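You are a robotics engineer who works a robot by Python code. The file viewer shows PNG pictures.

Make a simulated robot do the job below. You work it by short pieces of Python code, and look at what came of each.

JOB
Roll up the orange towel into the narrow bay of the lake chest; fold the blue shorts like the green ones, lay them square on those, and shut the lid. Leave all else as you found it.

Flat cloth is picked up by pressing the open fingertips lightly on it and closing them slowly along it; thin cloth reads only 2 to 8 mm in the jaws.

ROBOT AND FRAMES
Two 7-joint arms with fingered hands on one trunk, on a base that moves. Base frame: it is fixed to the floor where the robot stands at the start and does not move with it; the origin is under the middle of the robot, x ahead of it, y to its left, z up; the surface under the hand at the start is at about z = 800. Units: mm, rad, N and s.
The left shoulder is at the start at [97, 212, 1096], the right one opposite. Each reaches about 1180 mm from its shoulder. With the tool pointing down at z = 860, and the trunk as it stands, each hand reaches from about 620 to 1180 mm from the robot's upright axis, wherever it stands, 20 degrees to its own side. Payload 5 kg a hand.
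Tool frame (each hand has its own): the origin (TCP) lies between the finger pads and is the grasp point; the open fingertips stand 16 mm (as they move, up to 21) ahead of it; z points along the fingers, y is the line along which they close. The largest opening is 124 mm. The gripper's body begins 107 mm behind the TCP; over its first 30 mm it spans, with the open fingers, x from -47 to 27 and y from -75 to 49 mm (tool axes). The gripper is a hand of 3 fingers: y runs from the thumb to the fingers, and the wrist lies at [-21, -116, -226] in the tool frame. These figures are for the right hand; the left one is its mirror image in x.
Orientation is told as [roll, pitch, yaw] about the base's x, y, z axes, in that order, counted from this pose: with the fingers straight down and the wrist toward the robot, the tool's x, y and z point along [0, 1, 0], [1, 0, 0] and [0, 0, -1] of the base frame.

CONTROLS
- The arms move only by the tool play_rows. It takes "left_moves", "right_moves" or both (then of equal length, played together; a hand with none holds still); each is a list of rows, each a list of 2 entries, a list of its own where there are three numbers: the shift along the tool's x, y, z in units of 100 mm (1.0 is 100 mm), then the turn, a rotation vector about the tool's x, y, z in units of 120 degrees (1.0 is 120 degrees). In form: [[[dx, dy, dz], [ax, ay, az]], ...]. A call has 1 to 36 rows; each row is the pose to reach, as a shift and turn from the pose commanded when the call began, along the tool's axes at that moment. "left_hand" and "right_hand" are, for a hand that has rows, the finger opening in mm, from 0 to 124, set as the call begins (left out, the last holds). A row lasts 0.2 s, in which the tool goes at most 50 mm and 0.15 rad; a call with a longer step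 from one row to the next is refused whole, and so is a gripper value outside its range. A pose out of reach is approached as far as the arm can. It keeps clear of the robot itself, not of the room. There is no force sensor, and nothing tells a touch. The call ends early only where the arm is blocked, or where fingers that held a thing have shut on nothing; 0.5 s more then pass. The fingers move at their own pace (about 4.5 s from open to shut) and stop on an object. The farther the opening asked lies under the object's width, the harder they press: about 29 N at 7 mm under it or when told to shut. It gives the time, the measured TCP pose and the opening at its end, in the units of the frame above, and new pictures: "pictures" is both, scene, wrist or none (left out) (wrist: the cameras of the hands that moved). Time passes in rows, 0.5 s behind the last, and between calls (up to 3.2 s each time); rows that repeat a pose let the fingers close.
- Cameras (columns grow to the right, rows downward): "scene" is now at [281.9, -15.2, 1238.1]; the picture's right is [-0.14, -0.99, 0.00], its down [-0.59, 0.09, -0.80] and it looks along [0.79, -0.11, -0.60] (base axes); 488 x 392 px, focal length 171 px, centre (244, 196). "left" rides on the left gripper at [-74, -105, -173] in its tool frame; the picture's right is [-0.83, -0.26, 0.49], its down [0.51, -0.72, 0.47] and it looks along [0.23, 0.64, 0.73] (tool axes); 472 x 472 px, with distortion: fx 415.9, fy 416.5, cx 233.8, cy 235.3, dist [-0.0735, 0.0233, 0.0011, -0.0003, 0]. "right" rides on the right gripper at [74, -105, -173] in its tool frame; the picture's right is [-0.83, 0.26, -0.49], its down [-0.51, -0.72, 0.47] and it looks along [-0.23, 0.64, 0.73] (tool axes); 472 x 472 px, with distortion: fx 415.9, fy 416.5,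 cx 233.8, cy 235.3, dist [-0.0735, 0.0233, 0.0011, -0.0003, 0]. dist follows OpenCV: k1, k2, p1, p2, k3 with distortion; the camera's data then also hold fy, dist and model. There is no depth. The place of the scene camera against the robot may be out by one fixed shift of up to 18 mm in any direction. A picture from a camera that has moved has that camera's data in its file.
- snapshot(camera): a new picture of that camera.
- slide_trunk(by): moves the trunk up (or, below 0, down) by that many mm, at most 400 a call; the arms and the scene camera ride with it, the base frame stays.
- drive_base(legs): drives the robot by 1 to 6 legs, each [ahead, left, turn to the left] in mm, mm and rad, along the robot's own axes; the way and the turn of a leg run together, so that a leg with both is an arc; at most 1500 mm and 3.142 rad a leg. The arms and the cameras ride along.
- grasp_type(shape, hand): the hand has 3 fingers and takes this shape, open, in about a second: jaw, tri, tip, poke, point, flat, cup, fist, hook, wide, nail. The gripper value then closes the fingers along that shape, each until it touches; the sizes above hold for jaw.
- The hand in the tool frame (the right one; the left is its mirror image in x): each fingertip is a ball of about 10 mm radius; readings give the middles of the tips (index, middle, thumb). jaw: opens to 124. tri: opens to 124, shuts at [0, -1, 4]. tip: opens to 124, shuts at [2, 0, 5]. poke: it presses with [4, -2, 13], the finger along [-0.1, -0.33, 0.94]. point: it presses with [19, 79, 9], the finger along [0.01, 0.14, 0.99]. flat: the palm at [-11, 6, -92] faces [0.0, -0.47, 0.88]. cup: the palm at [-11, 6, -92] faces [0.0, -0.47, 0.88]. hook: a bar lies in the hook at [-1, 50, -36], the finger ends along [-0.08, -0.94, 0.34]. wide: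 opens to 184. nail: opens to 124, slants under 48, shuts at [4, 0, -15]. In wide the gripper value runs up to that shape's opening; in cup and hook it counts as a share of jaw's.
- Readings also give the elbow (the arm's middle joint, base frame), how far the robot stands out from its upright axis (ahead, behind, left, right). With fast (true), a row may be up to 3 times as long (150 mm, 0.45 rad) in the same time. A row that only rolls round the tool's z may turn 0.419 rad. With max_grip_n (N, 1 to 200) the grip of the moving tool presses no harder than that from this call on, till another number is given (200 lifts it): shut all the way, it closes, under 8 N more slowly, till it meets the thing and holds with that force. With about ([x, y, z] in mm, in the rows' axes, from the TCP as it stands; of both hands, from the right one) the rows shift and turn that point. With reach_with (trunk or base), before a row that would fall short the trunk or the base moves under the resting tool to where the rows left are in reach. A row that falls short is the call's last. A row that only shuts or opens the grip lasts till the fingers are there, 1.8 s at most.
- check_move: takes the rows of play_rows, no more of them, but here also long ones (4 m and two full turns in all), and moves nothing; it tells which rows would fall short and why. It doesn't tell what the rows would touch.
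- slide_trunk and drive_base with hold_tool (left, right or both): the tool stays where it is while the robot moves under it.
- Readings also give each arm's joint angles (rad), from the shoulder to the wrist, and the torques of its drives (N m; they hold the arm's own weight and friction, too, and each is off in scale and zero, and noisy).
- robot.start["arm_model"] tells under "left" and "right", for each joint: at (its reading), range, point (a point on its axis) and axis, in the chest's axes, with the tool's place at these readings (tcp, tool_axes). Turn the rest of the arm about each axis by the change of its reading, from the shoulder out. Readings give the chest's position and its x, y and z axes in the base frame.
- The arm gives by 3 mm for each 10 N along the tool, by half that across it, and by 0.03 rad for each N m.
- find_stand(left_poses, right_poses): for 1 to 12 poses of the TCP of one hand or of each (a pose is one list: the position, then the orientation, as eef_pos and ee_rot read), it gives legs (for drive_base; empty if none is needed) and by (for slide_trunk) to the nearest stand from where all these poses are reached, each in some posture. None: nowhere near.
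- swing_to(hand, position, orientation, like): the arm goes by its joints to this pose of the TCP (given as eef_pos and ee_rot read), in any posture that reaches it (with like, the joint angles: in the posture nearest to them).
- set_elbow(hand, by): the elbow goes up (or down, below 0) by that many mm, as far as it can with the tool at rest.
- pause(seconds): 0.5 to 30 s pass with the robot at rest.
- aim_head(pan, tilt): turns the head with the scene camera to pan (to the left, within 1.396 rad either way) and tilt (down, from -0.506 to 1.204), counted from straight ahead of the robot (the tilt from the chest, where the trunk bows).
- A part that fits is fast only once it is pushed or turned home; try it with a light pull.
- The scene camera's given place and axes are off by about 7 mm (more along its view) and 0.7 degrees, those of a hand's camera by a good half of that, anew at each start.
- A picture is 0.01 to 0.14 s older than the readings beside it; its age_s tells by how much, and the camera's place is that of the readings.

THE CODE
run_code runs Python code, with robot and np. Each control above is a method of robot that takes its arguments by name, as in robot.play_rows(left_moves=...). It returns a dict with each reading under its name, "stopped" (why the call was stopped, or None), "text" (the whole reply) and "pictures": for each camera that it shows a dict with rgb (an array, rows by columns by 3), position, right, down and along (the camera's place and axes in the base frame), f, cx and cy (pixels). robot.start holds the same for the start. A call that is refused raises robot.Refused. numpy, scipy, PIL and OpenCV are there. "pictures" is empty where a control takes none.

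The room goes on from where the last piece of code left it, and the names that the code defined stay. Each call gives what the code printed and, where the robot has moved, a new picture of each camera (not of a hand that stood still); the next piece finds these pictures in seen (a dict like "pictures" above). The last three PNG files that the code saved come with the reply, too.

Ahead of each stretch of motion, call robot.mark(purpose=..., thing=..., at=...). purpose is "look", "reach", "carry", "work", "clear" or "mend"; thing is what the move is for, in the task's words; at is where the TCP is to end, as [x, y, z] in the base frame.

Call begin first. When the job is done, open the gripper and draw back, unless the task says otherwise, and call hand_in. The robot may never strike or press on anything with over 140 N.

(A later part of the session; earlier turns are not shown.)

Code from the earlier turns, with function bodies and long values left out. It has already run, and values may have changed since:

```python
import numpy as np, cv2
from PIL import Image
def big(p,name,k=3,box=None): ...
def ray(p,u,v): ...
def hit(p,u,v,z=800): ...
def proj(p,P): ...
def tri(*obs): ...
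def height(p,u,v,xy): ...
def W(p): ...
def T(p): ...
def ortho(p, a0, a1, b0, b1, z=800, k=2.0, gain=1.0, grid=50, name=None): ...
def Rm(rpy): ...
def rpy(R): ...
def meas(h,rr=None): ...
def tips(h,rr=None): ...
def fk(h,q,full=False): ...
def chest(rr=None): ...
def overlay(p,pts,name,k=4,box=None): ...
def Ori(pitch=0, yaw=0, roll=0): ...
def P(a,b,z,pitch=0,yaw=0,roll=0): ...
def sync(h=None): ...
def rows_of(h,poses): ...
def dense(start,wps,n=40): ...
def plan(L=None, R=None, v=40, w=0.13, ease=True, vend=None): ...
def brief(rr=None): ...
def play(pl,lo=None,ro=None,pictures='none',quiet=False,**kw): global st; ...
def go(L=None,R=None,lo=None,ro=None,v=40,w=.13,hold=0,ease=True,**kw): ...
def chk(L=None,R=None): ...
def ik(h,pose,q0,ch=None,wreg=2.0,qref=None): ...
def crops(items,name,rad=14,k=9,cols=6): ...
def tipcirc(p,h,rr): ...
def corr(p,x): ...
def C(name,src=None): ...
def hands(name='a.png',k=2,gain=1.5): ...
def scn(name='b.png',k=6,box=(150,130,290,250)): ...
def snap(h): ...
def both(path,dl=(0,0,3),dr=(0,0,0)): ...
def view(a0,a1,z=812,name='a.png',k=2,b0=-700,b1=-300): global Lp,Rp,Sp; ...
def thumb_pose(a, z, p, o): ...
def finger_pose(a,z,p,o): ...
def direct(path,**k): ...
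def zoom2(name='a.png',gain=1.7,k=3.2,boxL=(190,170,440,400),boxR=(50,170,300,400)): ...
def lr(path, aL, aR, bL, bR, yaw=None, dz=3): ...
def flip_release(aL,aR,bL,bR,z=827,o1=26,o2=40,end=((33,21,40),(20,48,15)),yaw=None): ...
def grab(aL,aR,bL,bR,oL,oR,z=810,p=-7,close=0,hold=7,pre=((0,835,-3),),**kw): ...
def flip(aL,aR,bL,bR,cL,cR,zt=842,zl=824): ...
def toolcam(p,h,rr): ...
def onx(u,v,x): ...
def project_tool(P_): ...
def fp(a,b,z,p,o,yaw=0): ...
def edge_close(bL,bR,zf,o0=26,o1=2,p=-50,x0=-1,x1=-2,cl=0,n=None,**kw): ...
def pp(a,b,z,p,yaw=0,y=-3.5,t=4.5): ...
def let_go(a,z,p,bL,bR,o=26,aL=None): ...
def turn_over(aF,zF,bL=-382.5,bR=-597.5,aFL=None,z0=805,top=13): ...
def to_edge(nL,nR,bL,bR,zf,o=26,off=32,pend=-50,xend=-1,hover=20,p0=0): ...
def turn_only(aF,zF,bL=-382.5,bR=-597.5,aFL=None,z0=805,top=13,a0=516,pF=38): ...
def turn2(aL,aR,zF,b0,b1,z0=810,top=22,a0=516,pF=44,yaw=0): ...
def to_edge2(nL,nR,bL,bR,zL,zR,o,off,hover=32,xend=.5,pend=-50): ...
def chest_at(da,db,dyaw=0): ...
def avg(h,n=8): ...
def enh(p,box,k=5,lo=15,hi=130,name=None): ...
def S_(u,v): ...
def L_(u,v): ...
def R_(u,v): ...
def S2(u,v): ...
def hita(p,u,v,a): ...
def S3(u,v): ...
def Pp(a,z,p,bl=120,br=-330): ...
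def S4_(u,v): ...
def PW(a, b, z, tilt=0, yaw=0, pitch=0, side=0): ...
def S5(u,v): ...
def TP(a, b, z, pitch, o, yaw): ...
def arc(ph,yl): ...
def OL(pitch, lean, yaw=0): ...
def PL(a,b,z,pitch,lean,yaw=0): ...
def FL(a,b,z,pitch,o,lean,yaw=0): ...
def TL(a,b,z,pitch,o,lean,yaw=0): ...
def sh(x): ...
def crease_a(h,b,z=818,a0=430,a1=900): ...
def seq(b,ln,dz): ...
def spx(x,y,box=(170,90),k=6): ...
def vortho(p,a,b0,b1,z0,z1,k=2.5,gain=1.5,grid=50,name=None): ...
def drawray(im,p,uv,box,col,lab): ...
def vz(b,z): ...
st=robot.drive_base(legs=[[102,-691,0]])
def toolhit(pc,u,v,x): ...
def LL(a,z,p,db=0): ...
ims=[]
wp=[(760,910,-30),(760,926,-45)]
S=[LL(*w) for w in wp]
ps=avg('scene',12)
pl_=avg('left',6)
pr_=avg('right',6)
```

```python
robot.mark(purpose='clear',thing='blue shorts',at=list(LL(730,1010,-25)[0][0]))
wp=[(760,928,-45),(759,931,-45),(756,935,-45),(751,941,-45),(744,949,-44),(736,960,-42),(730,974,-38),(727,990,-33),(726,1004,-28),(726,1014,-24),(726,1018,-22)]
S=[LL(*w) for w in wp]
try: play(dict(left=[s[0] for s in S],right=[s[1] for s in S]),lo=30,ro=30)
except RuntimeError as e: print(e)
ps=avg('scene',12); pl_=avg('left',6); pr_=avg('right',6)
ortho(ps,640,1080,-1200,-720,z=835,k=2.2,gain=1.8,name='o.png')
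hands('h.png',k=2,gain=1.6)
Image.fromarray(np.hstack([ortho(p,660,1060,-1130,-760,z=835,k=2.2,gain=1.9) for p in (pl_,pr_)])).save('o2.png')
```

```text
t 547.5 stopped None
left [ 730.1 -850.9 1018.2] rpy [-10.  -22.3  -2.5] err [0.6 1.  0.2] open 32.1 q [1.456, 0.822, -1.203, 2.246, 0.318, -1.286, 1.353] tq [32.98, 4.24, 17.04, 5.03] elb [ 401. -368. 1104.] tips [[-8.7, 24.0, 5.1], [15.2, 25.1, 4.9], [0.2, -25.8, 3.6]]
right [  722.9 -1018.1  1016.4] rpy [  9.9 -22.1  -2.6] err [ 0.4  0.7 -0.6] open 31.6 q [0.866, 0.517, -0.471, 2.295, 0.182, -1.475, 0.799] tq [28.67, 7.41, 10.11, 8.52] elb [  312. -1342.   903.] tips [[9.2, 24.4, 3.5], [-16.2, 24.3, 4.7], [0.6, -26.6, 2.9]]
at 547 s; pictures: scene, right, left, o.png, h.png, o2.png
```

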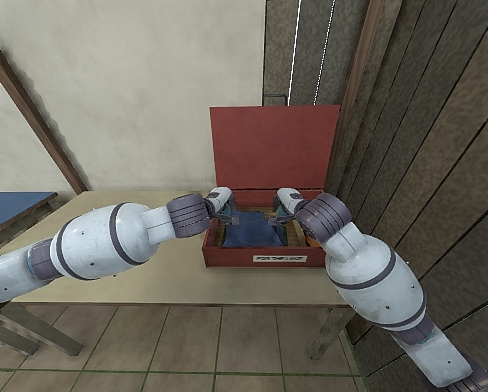

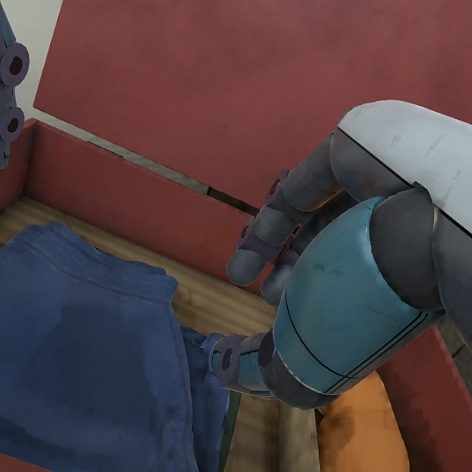

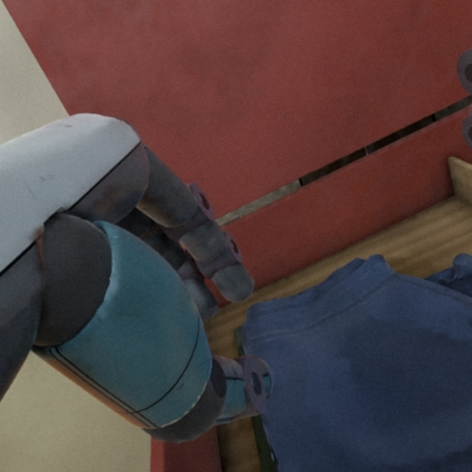

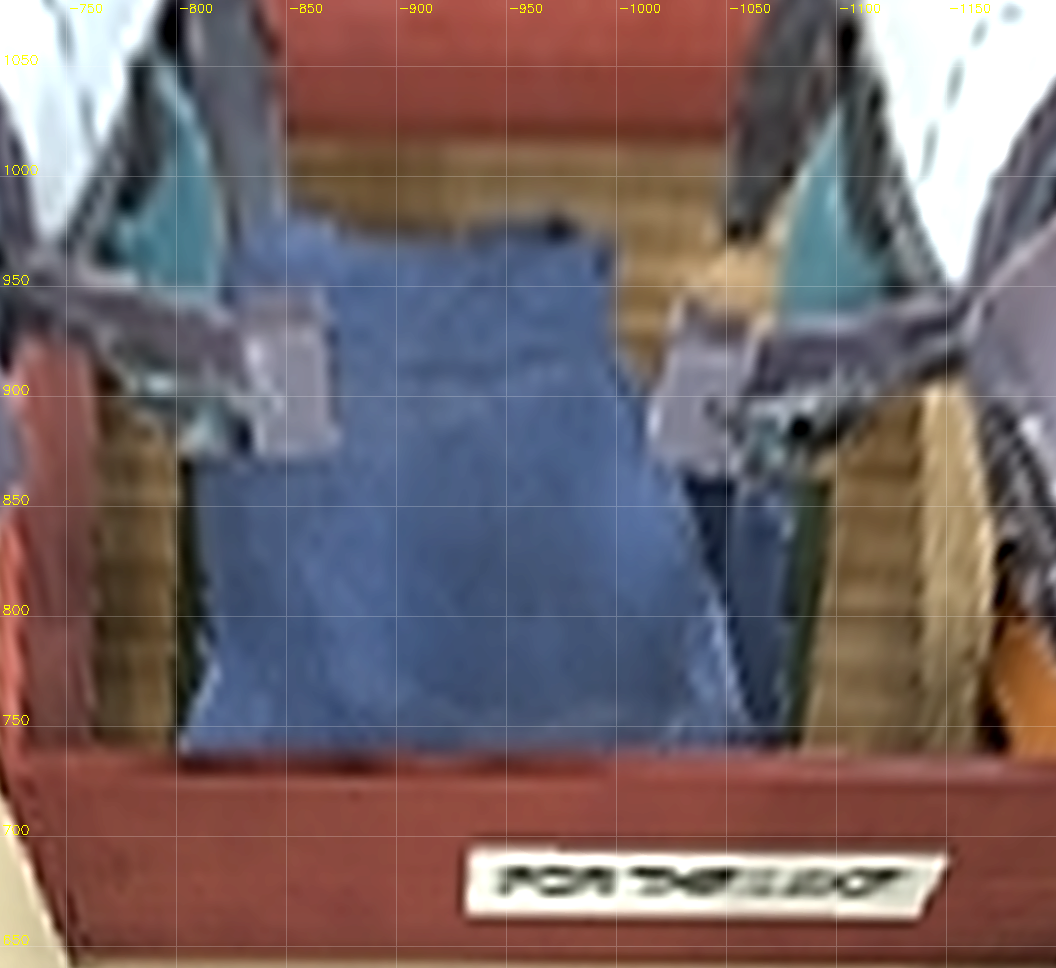

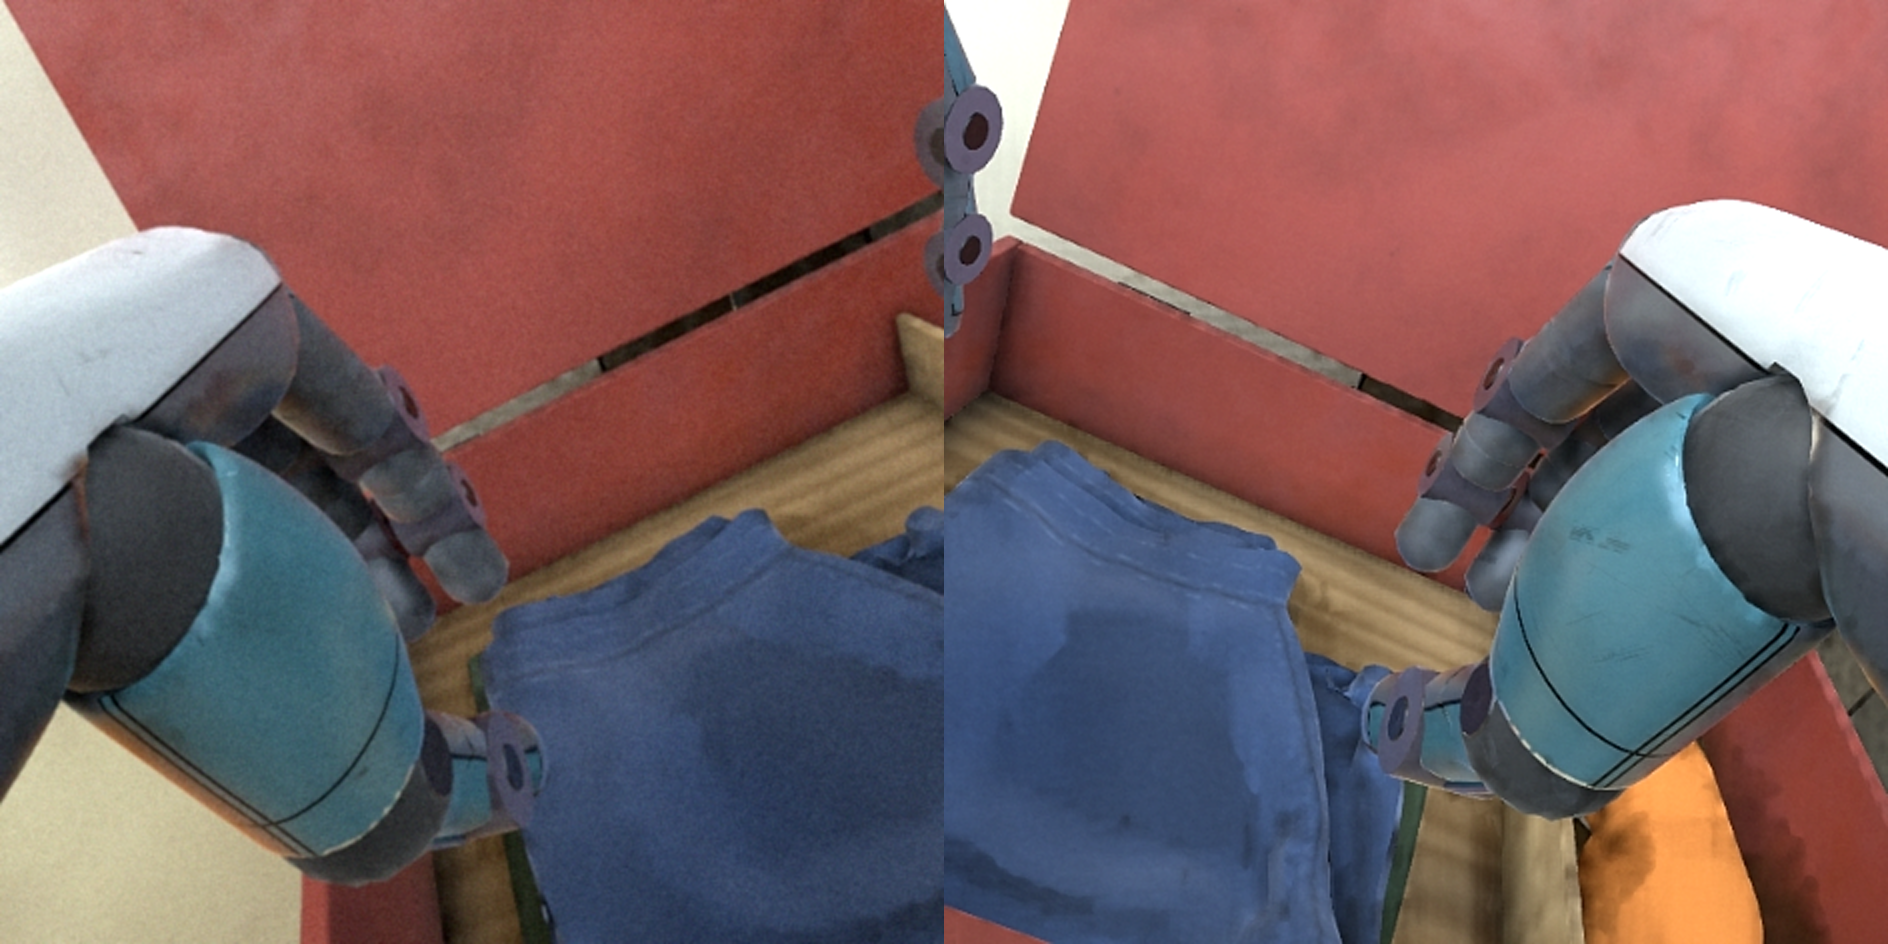

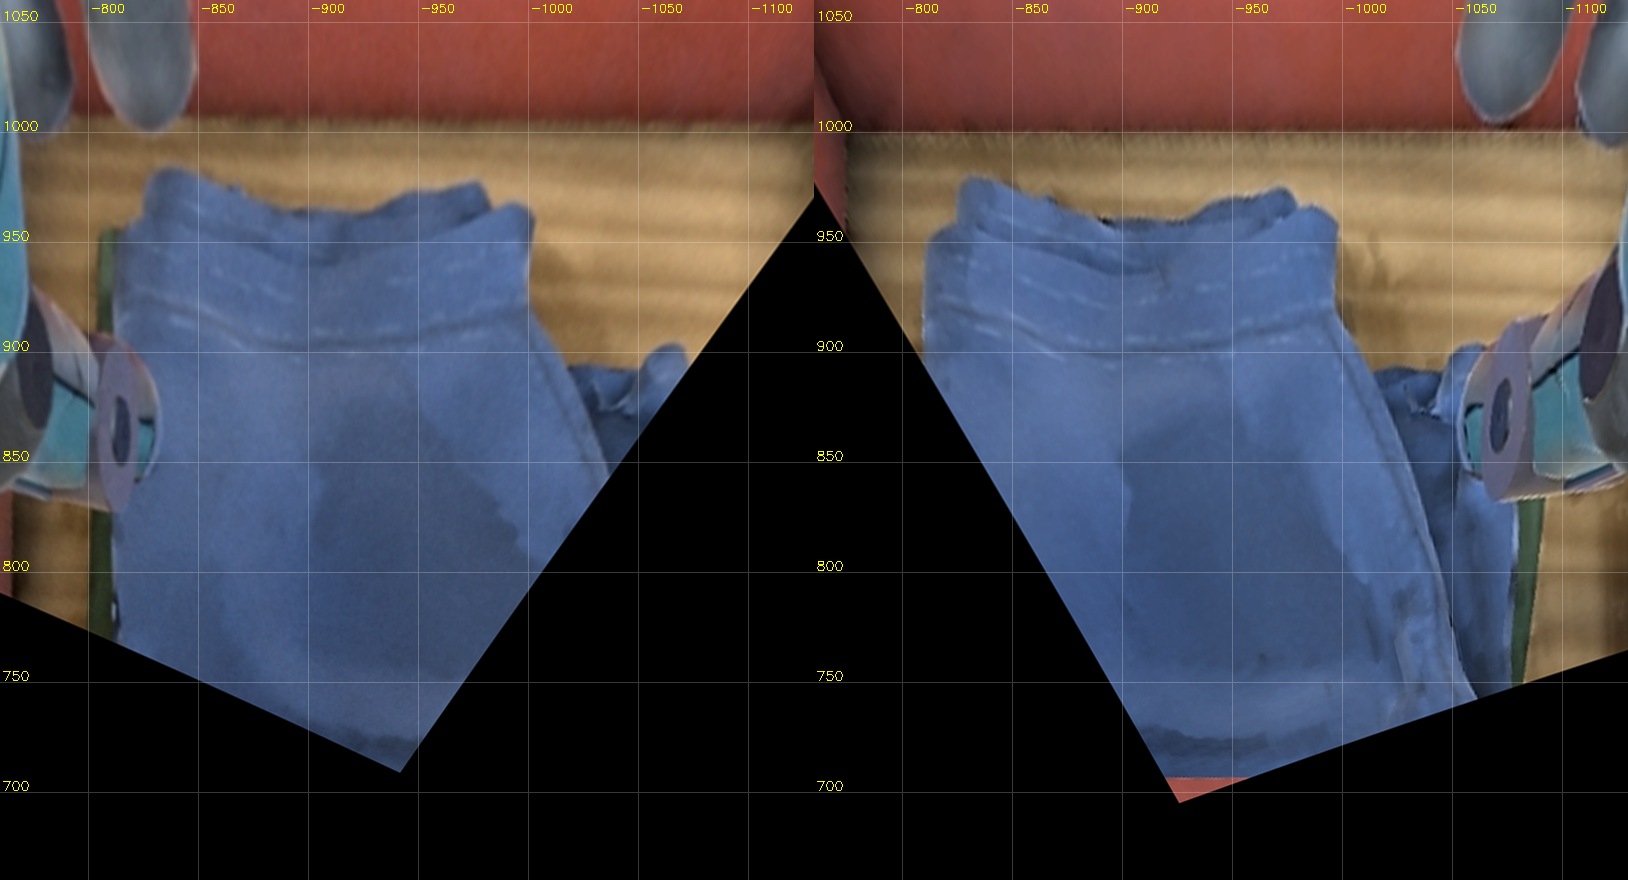

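```python
robot.mark(purpose='reach',thing='lid of the lake chest',at=list(W([1120,-1040,1365])))
go(L=[PL(660,-730,1050,-25,5),PL(590,-590,1040,-30,0)],R=[PL(770,-1025,1085,-10,-8),PL(825,-1035,1150,-3,-5)],lo=40,ro=50,v=40)
ps=avg('scene',12); pr_=avg('right',8)
enh(pr_,(0,0,472,472),k=3,lo=10,hi=150,name='r.png')
Image.fromarray(np.hstack([ortho(p,640,1060,-1180,-740,z=838,k=2.1,gain=1.9) for p in (ps,pr_)])).save('o.png')
big(ps,'s.png',k=6,box=(190,80,380,280))
```

```text
t 549.8 stopped None
left [ 643.8 -693.8 1047.8] rpy [ -3.6 -26.1  -0.2] err [  53.8 -103.8    7.8] open 40.5 q [1.381, 1.237, -1.141, 2.51, 0.29, -1.232, 1.379] tq [22.78, 11.94, 15.04, 3.23] elb [ 255. -256. 1178.] tips [[-8.9, 28.5, 4.4], [15.2, 29.3, 5.4], [0.4, -31.3, 3.3]]
right [  791.4 -1028.7  1111.6] rpy [ 6.8 -7.2  0.1] err [-33.6   6.3 -38.4] open 48.9 q [1.239, 0.428, -0.44, 2.016, 0.497, -1.791, 0.674] tq [40.55, 4.5, 10.11, 5.63] elb [  445. -1303.   995.] tips [[9.8, 33.7, 4.3], [-16.2, 33.9, 5.6], [-0.5, -36.0, 2.8]]
at 550 s; pictures: scene, right, left, r.png, o.png, s.png
```

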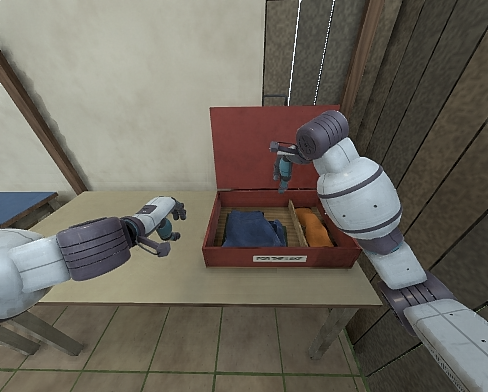

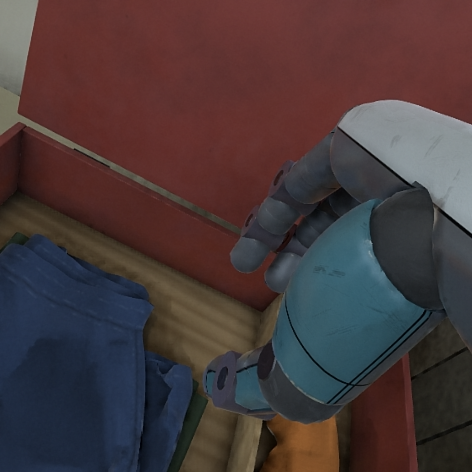

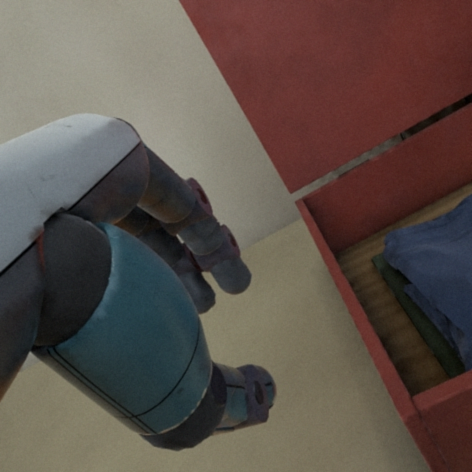

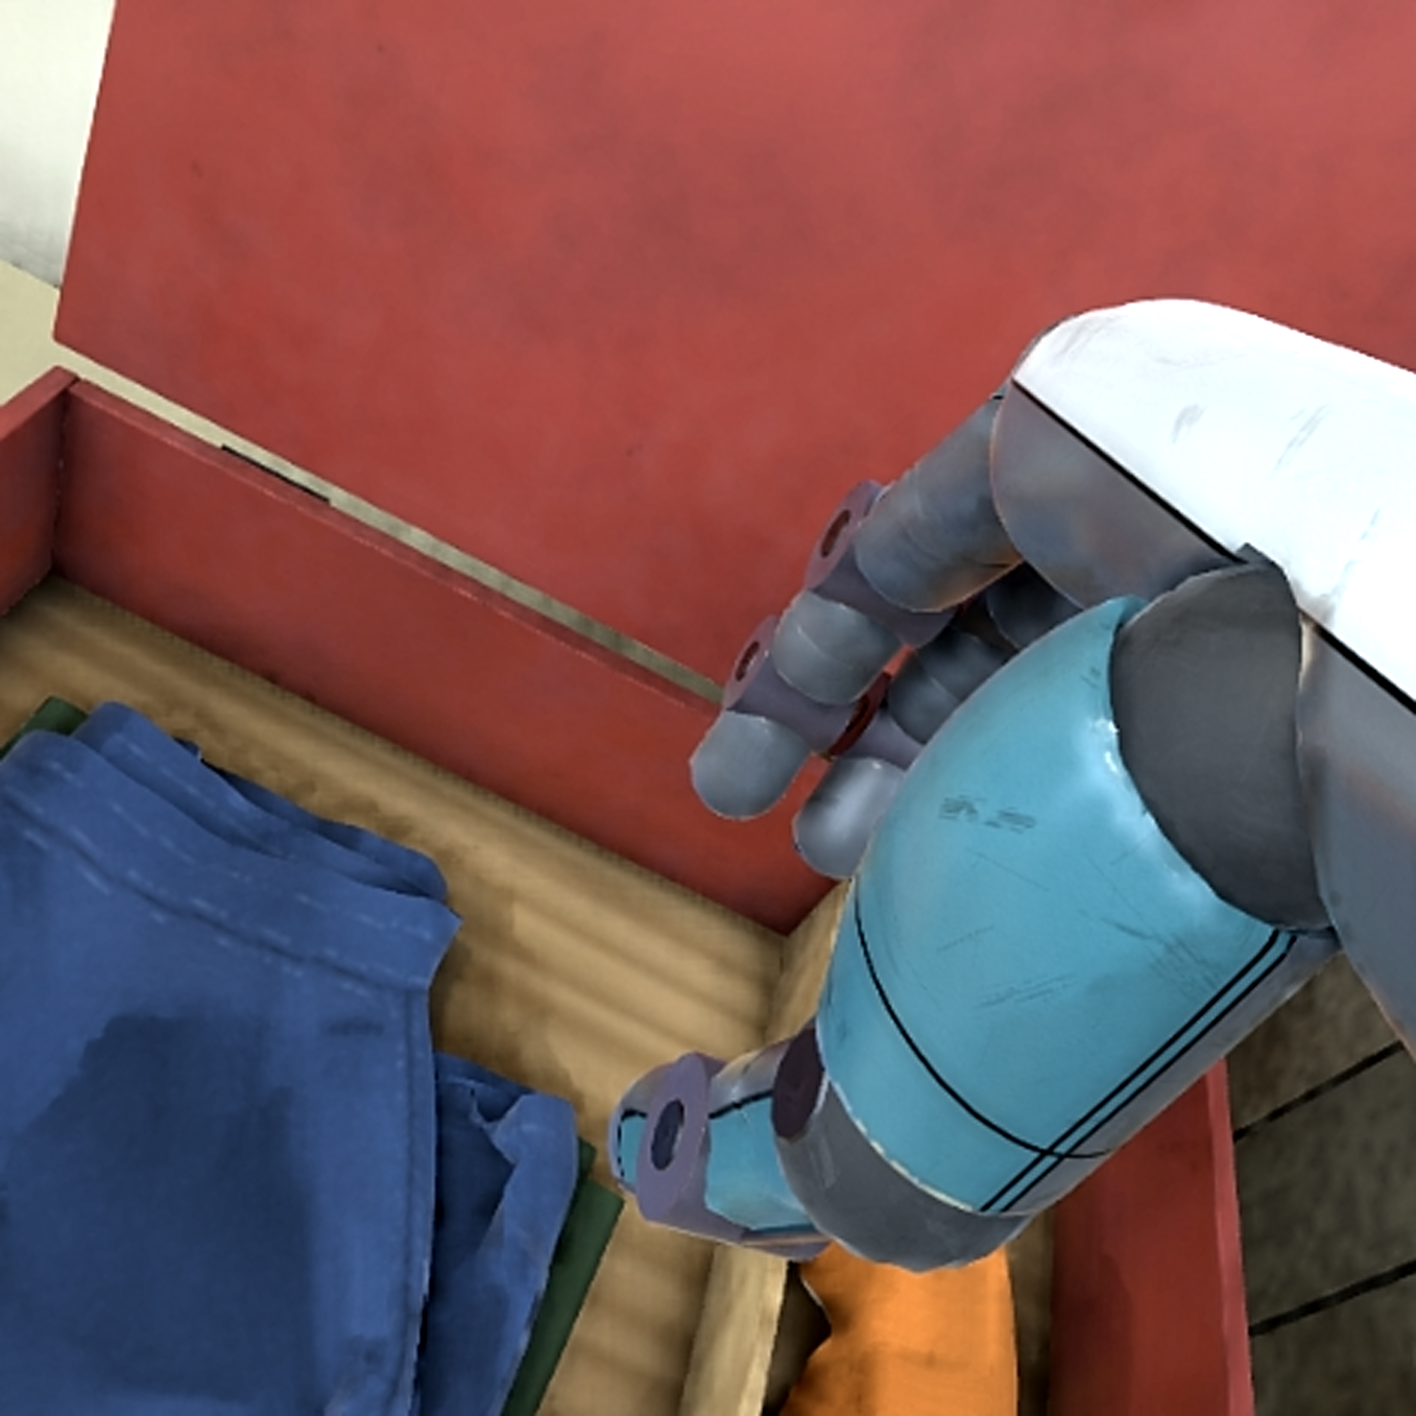

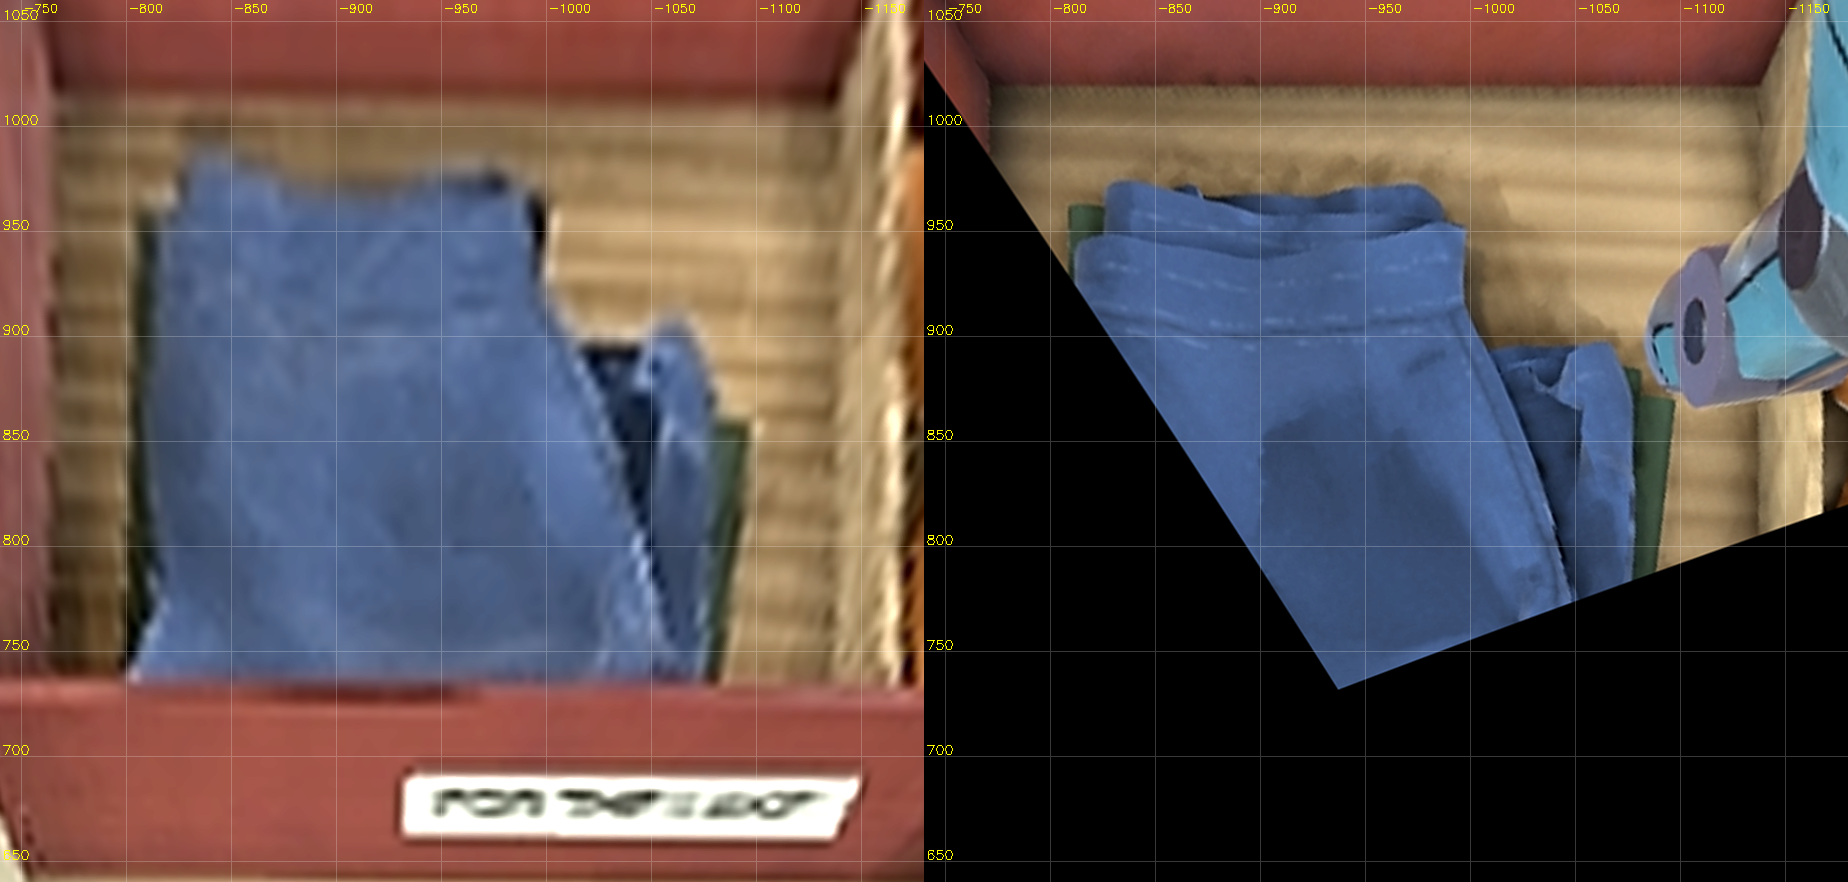

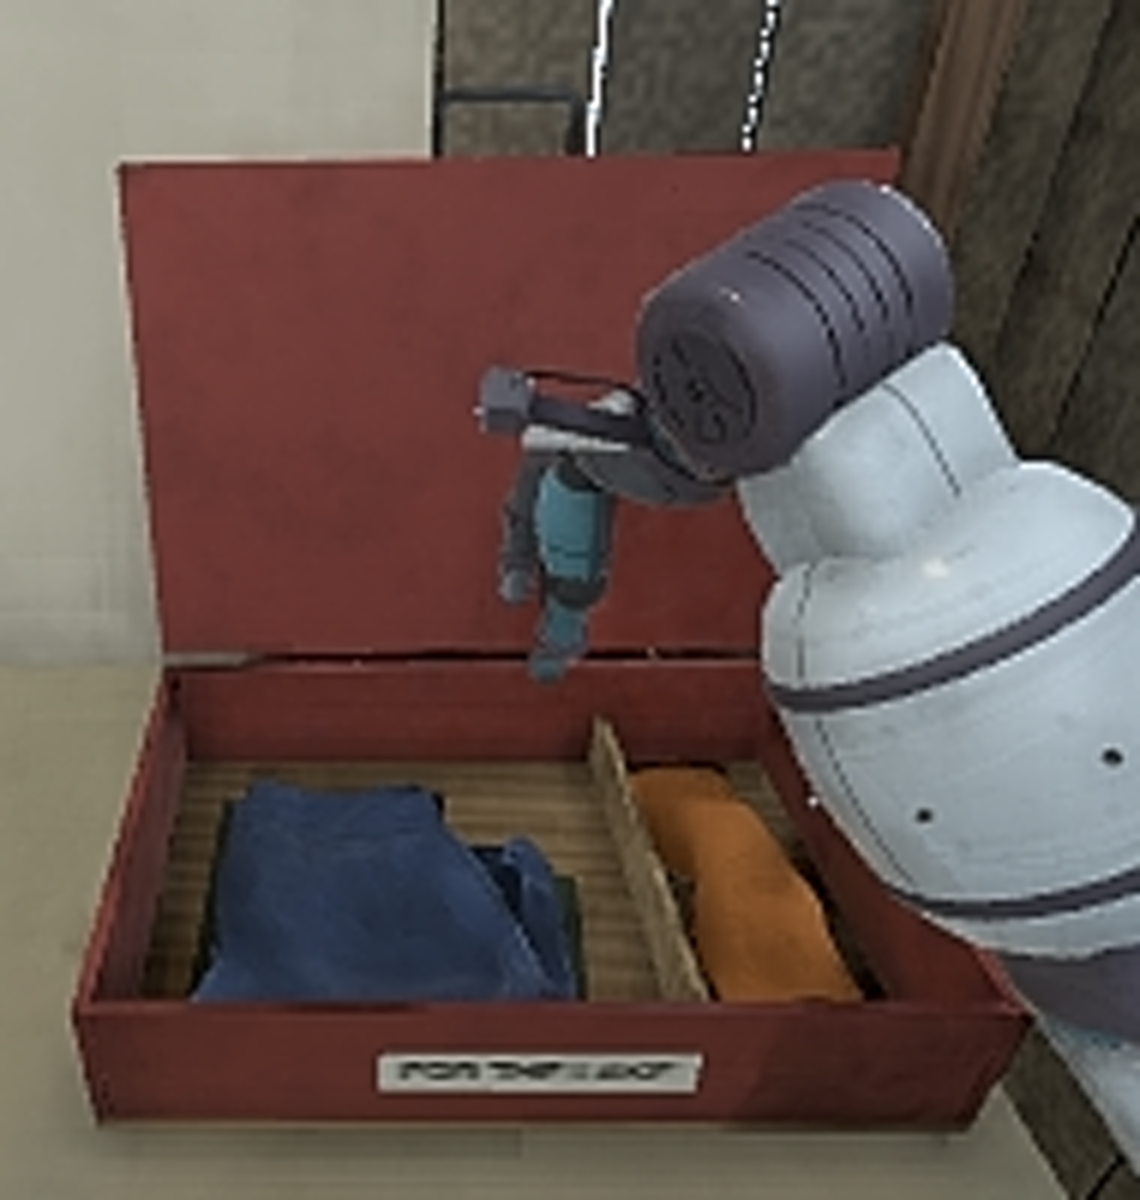

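```python
print(st['text'][:600]); sync()
pr_=avg('right',24); pl_=avg('left',12)
enh(pr_,(110,320,240,472),k=9,lo=10,hi=120,name='r.png')
enh(pl_,(330,150,472,430),k=5,lo=10,hi=110,name='l.png')
ps=avg('scene',24); enh(ps,(255,205,305,250),k=22,lo=15,hi=130,name='s.png')
```

```text
clock: 549.8
left_eef_pos: [553.8, -767.5, 1047.8]
left_ee_rot: [-0.063, -0.456, -0.127]
left_opening: 40.5
left_shape: jaw
left_fingertips: [[-8.9, 28.5, 4.4], [15.2, 29.3, 5.4], [0.4, -31.3, 3.3]]
left_joint angles: [1.381, 1.237, -1.141, 2.51, 0.29, -1.232, 1.379]
left_joint torques: [22.78, 11.94, 15.04, 3.23, -1.64, 0.46, 0.03]
left_elbow: [221.9, -284.9, 1178.1]
left hand out of reach, approached as far as the arm can: row 6 (row 6: joint 4 at its end (1 is at the shoulder); short by 24.0 mm and 0.017 rad)
right_eef_pos: [659.2, -1118.0, 1111.6]
right_ee_rot: [0.119, -0.126, -0.122]
righ
at 550 s; pictures: r.png, l.png, s.png
```

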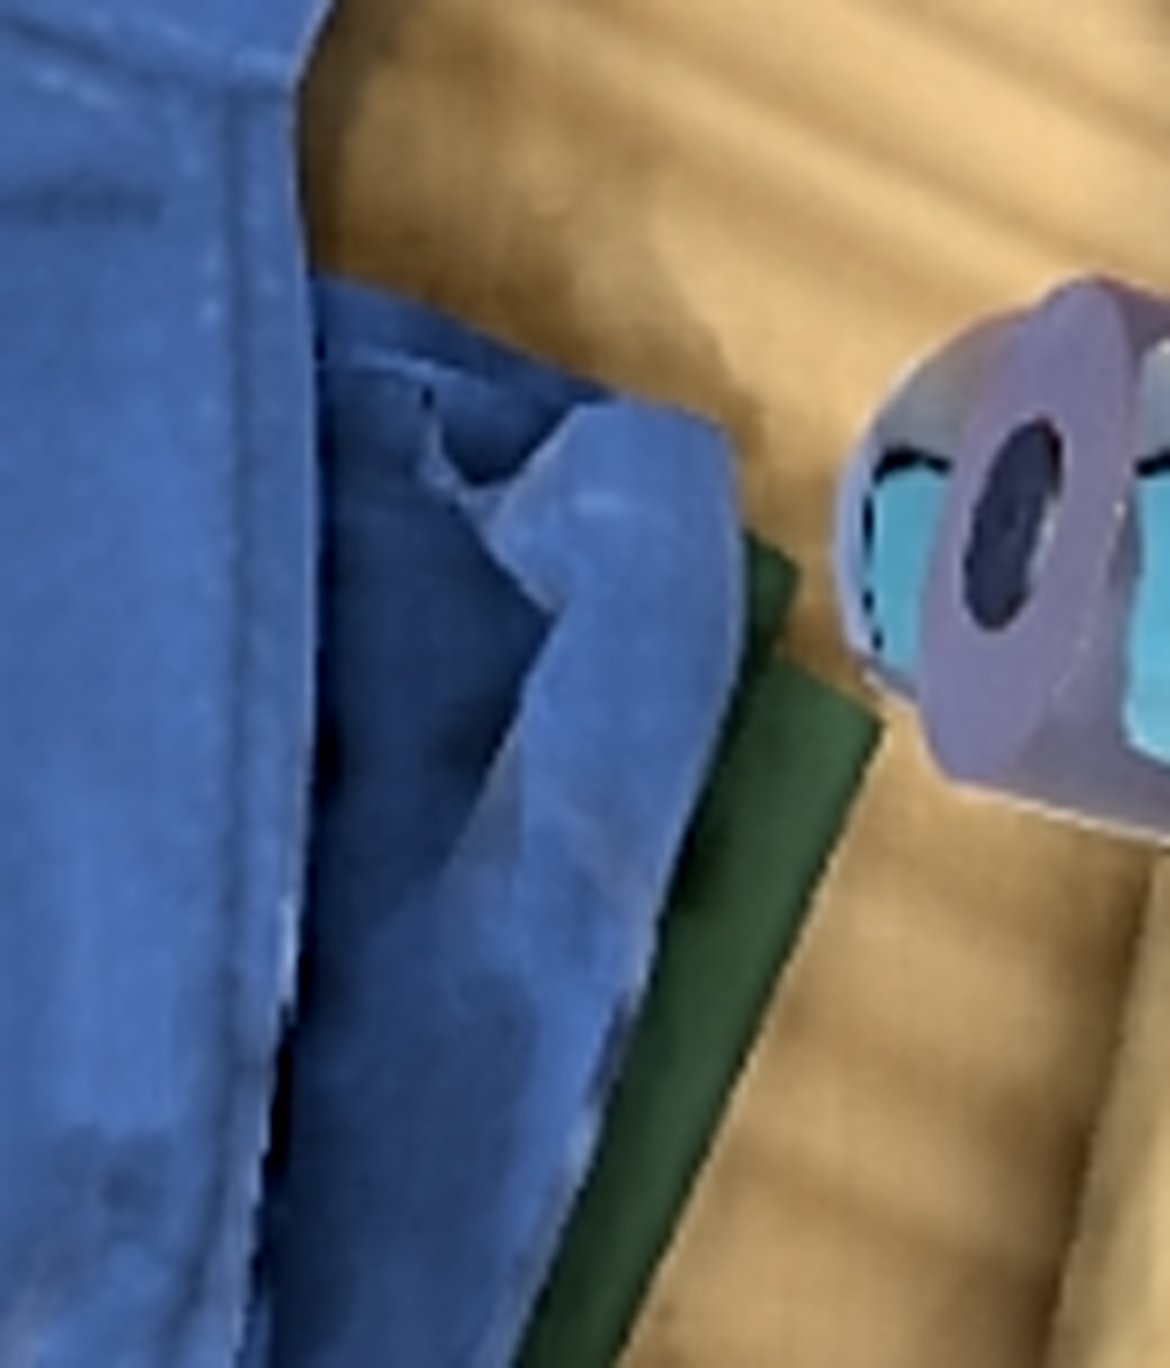

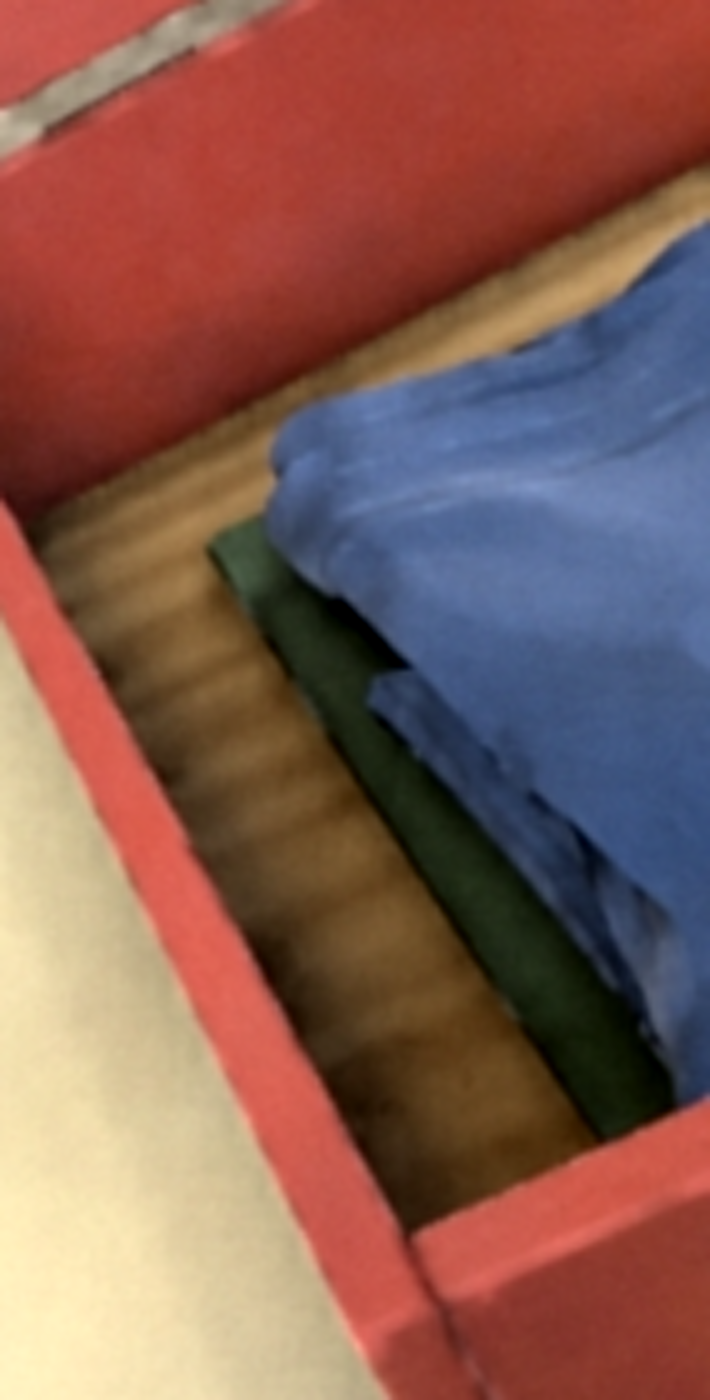

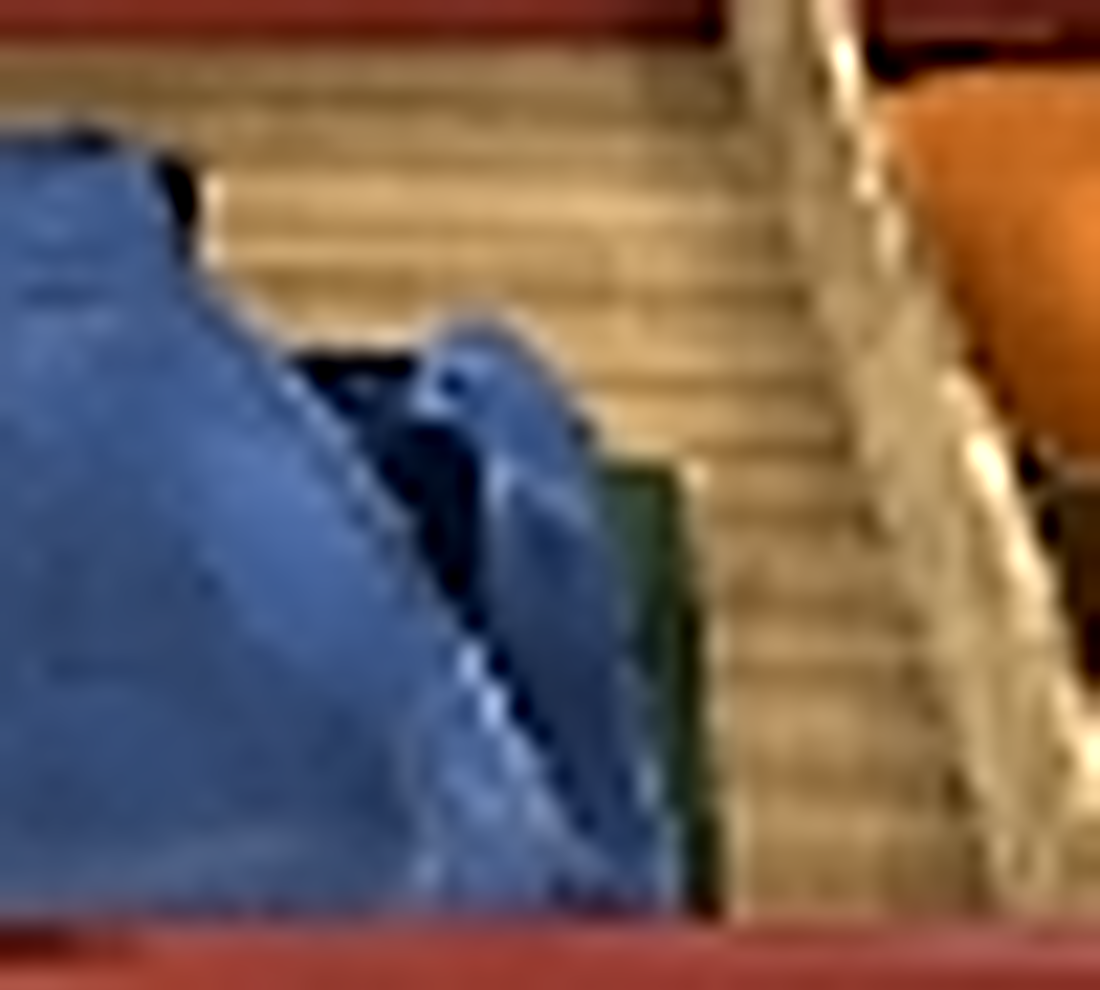

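```python
enh(ps,(200,85,350,120),k=12,lo=10,hi=170,name='s.png')
enh(pr_,(0,80,140,200),k=9,lo=20,hi=150,name='r.png')
enh(pl_,(270,110,440,230),k=8,lo=20,hi=130,name='l.png')
print(T(ps['position']),T(pr_['position']),T(pl_['position']))
```

```text
[ 252.3  -909.41 1424.79] [ 657.11 -976.86 1277.29] [ 472.77 -753.69 1162.41]
at 550 s; pictures: s.png, r.png, l.png
```

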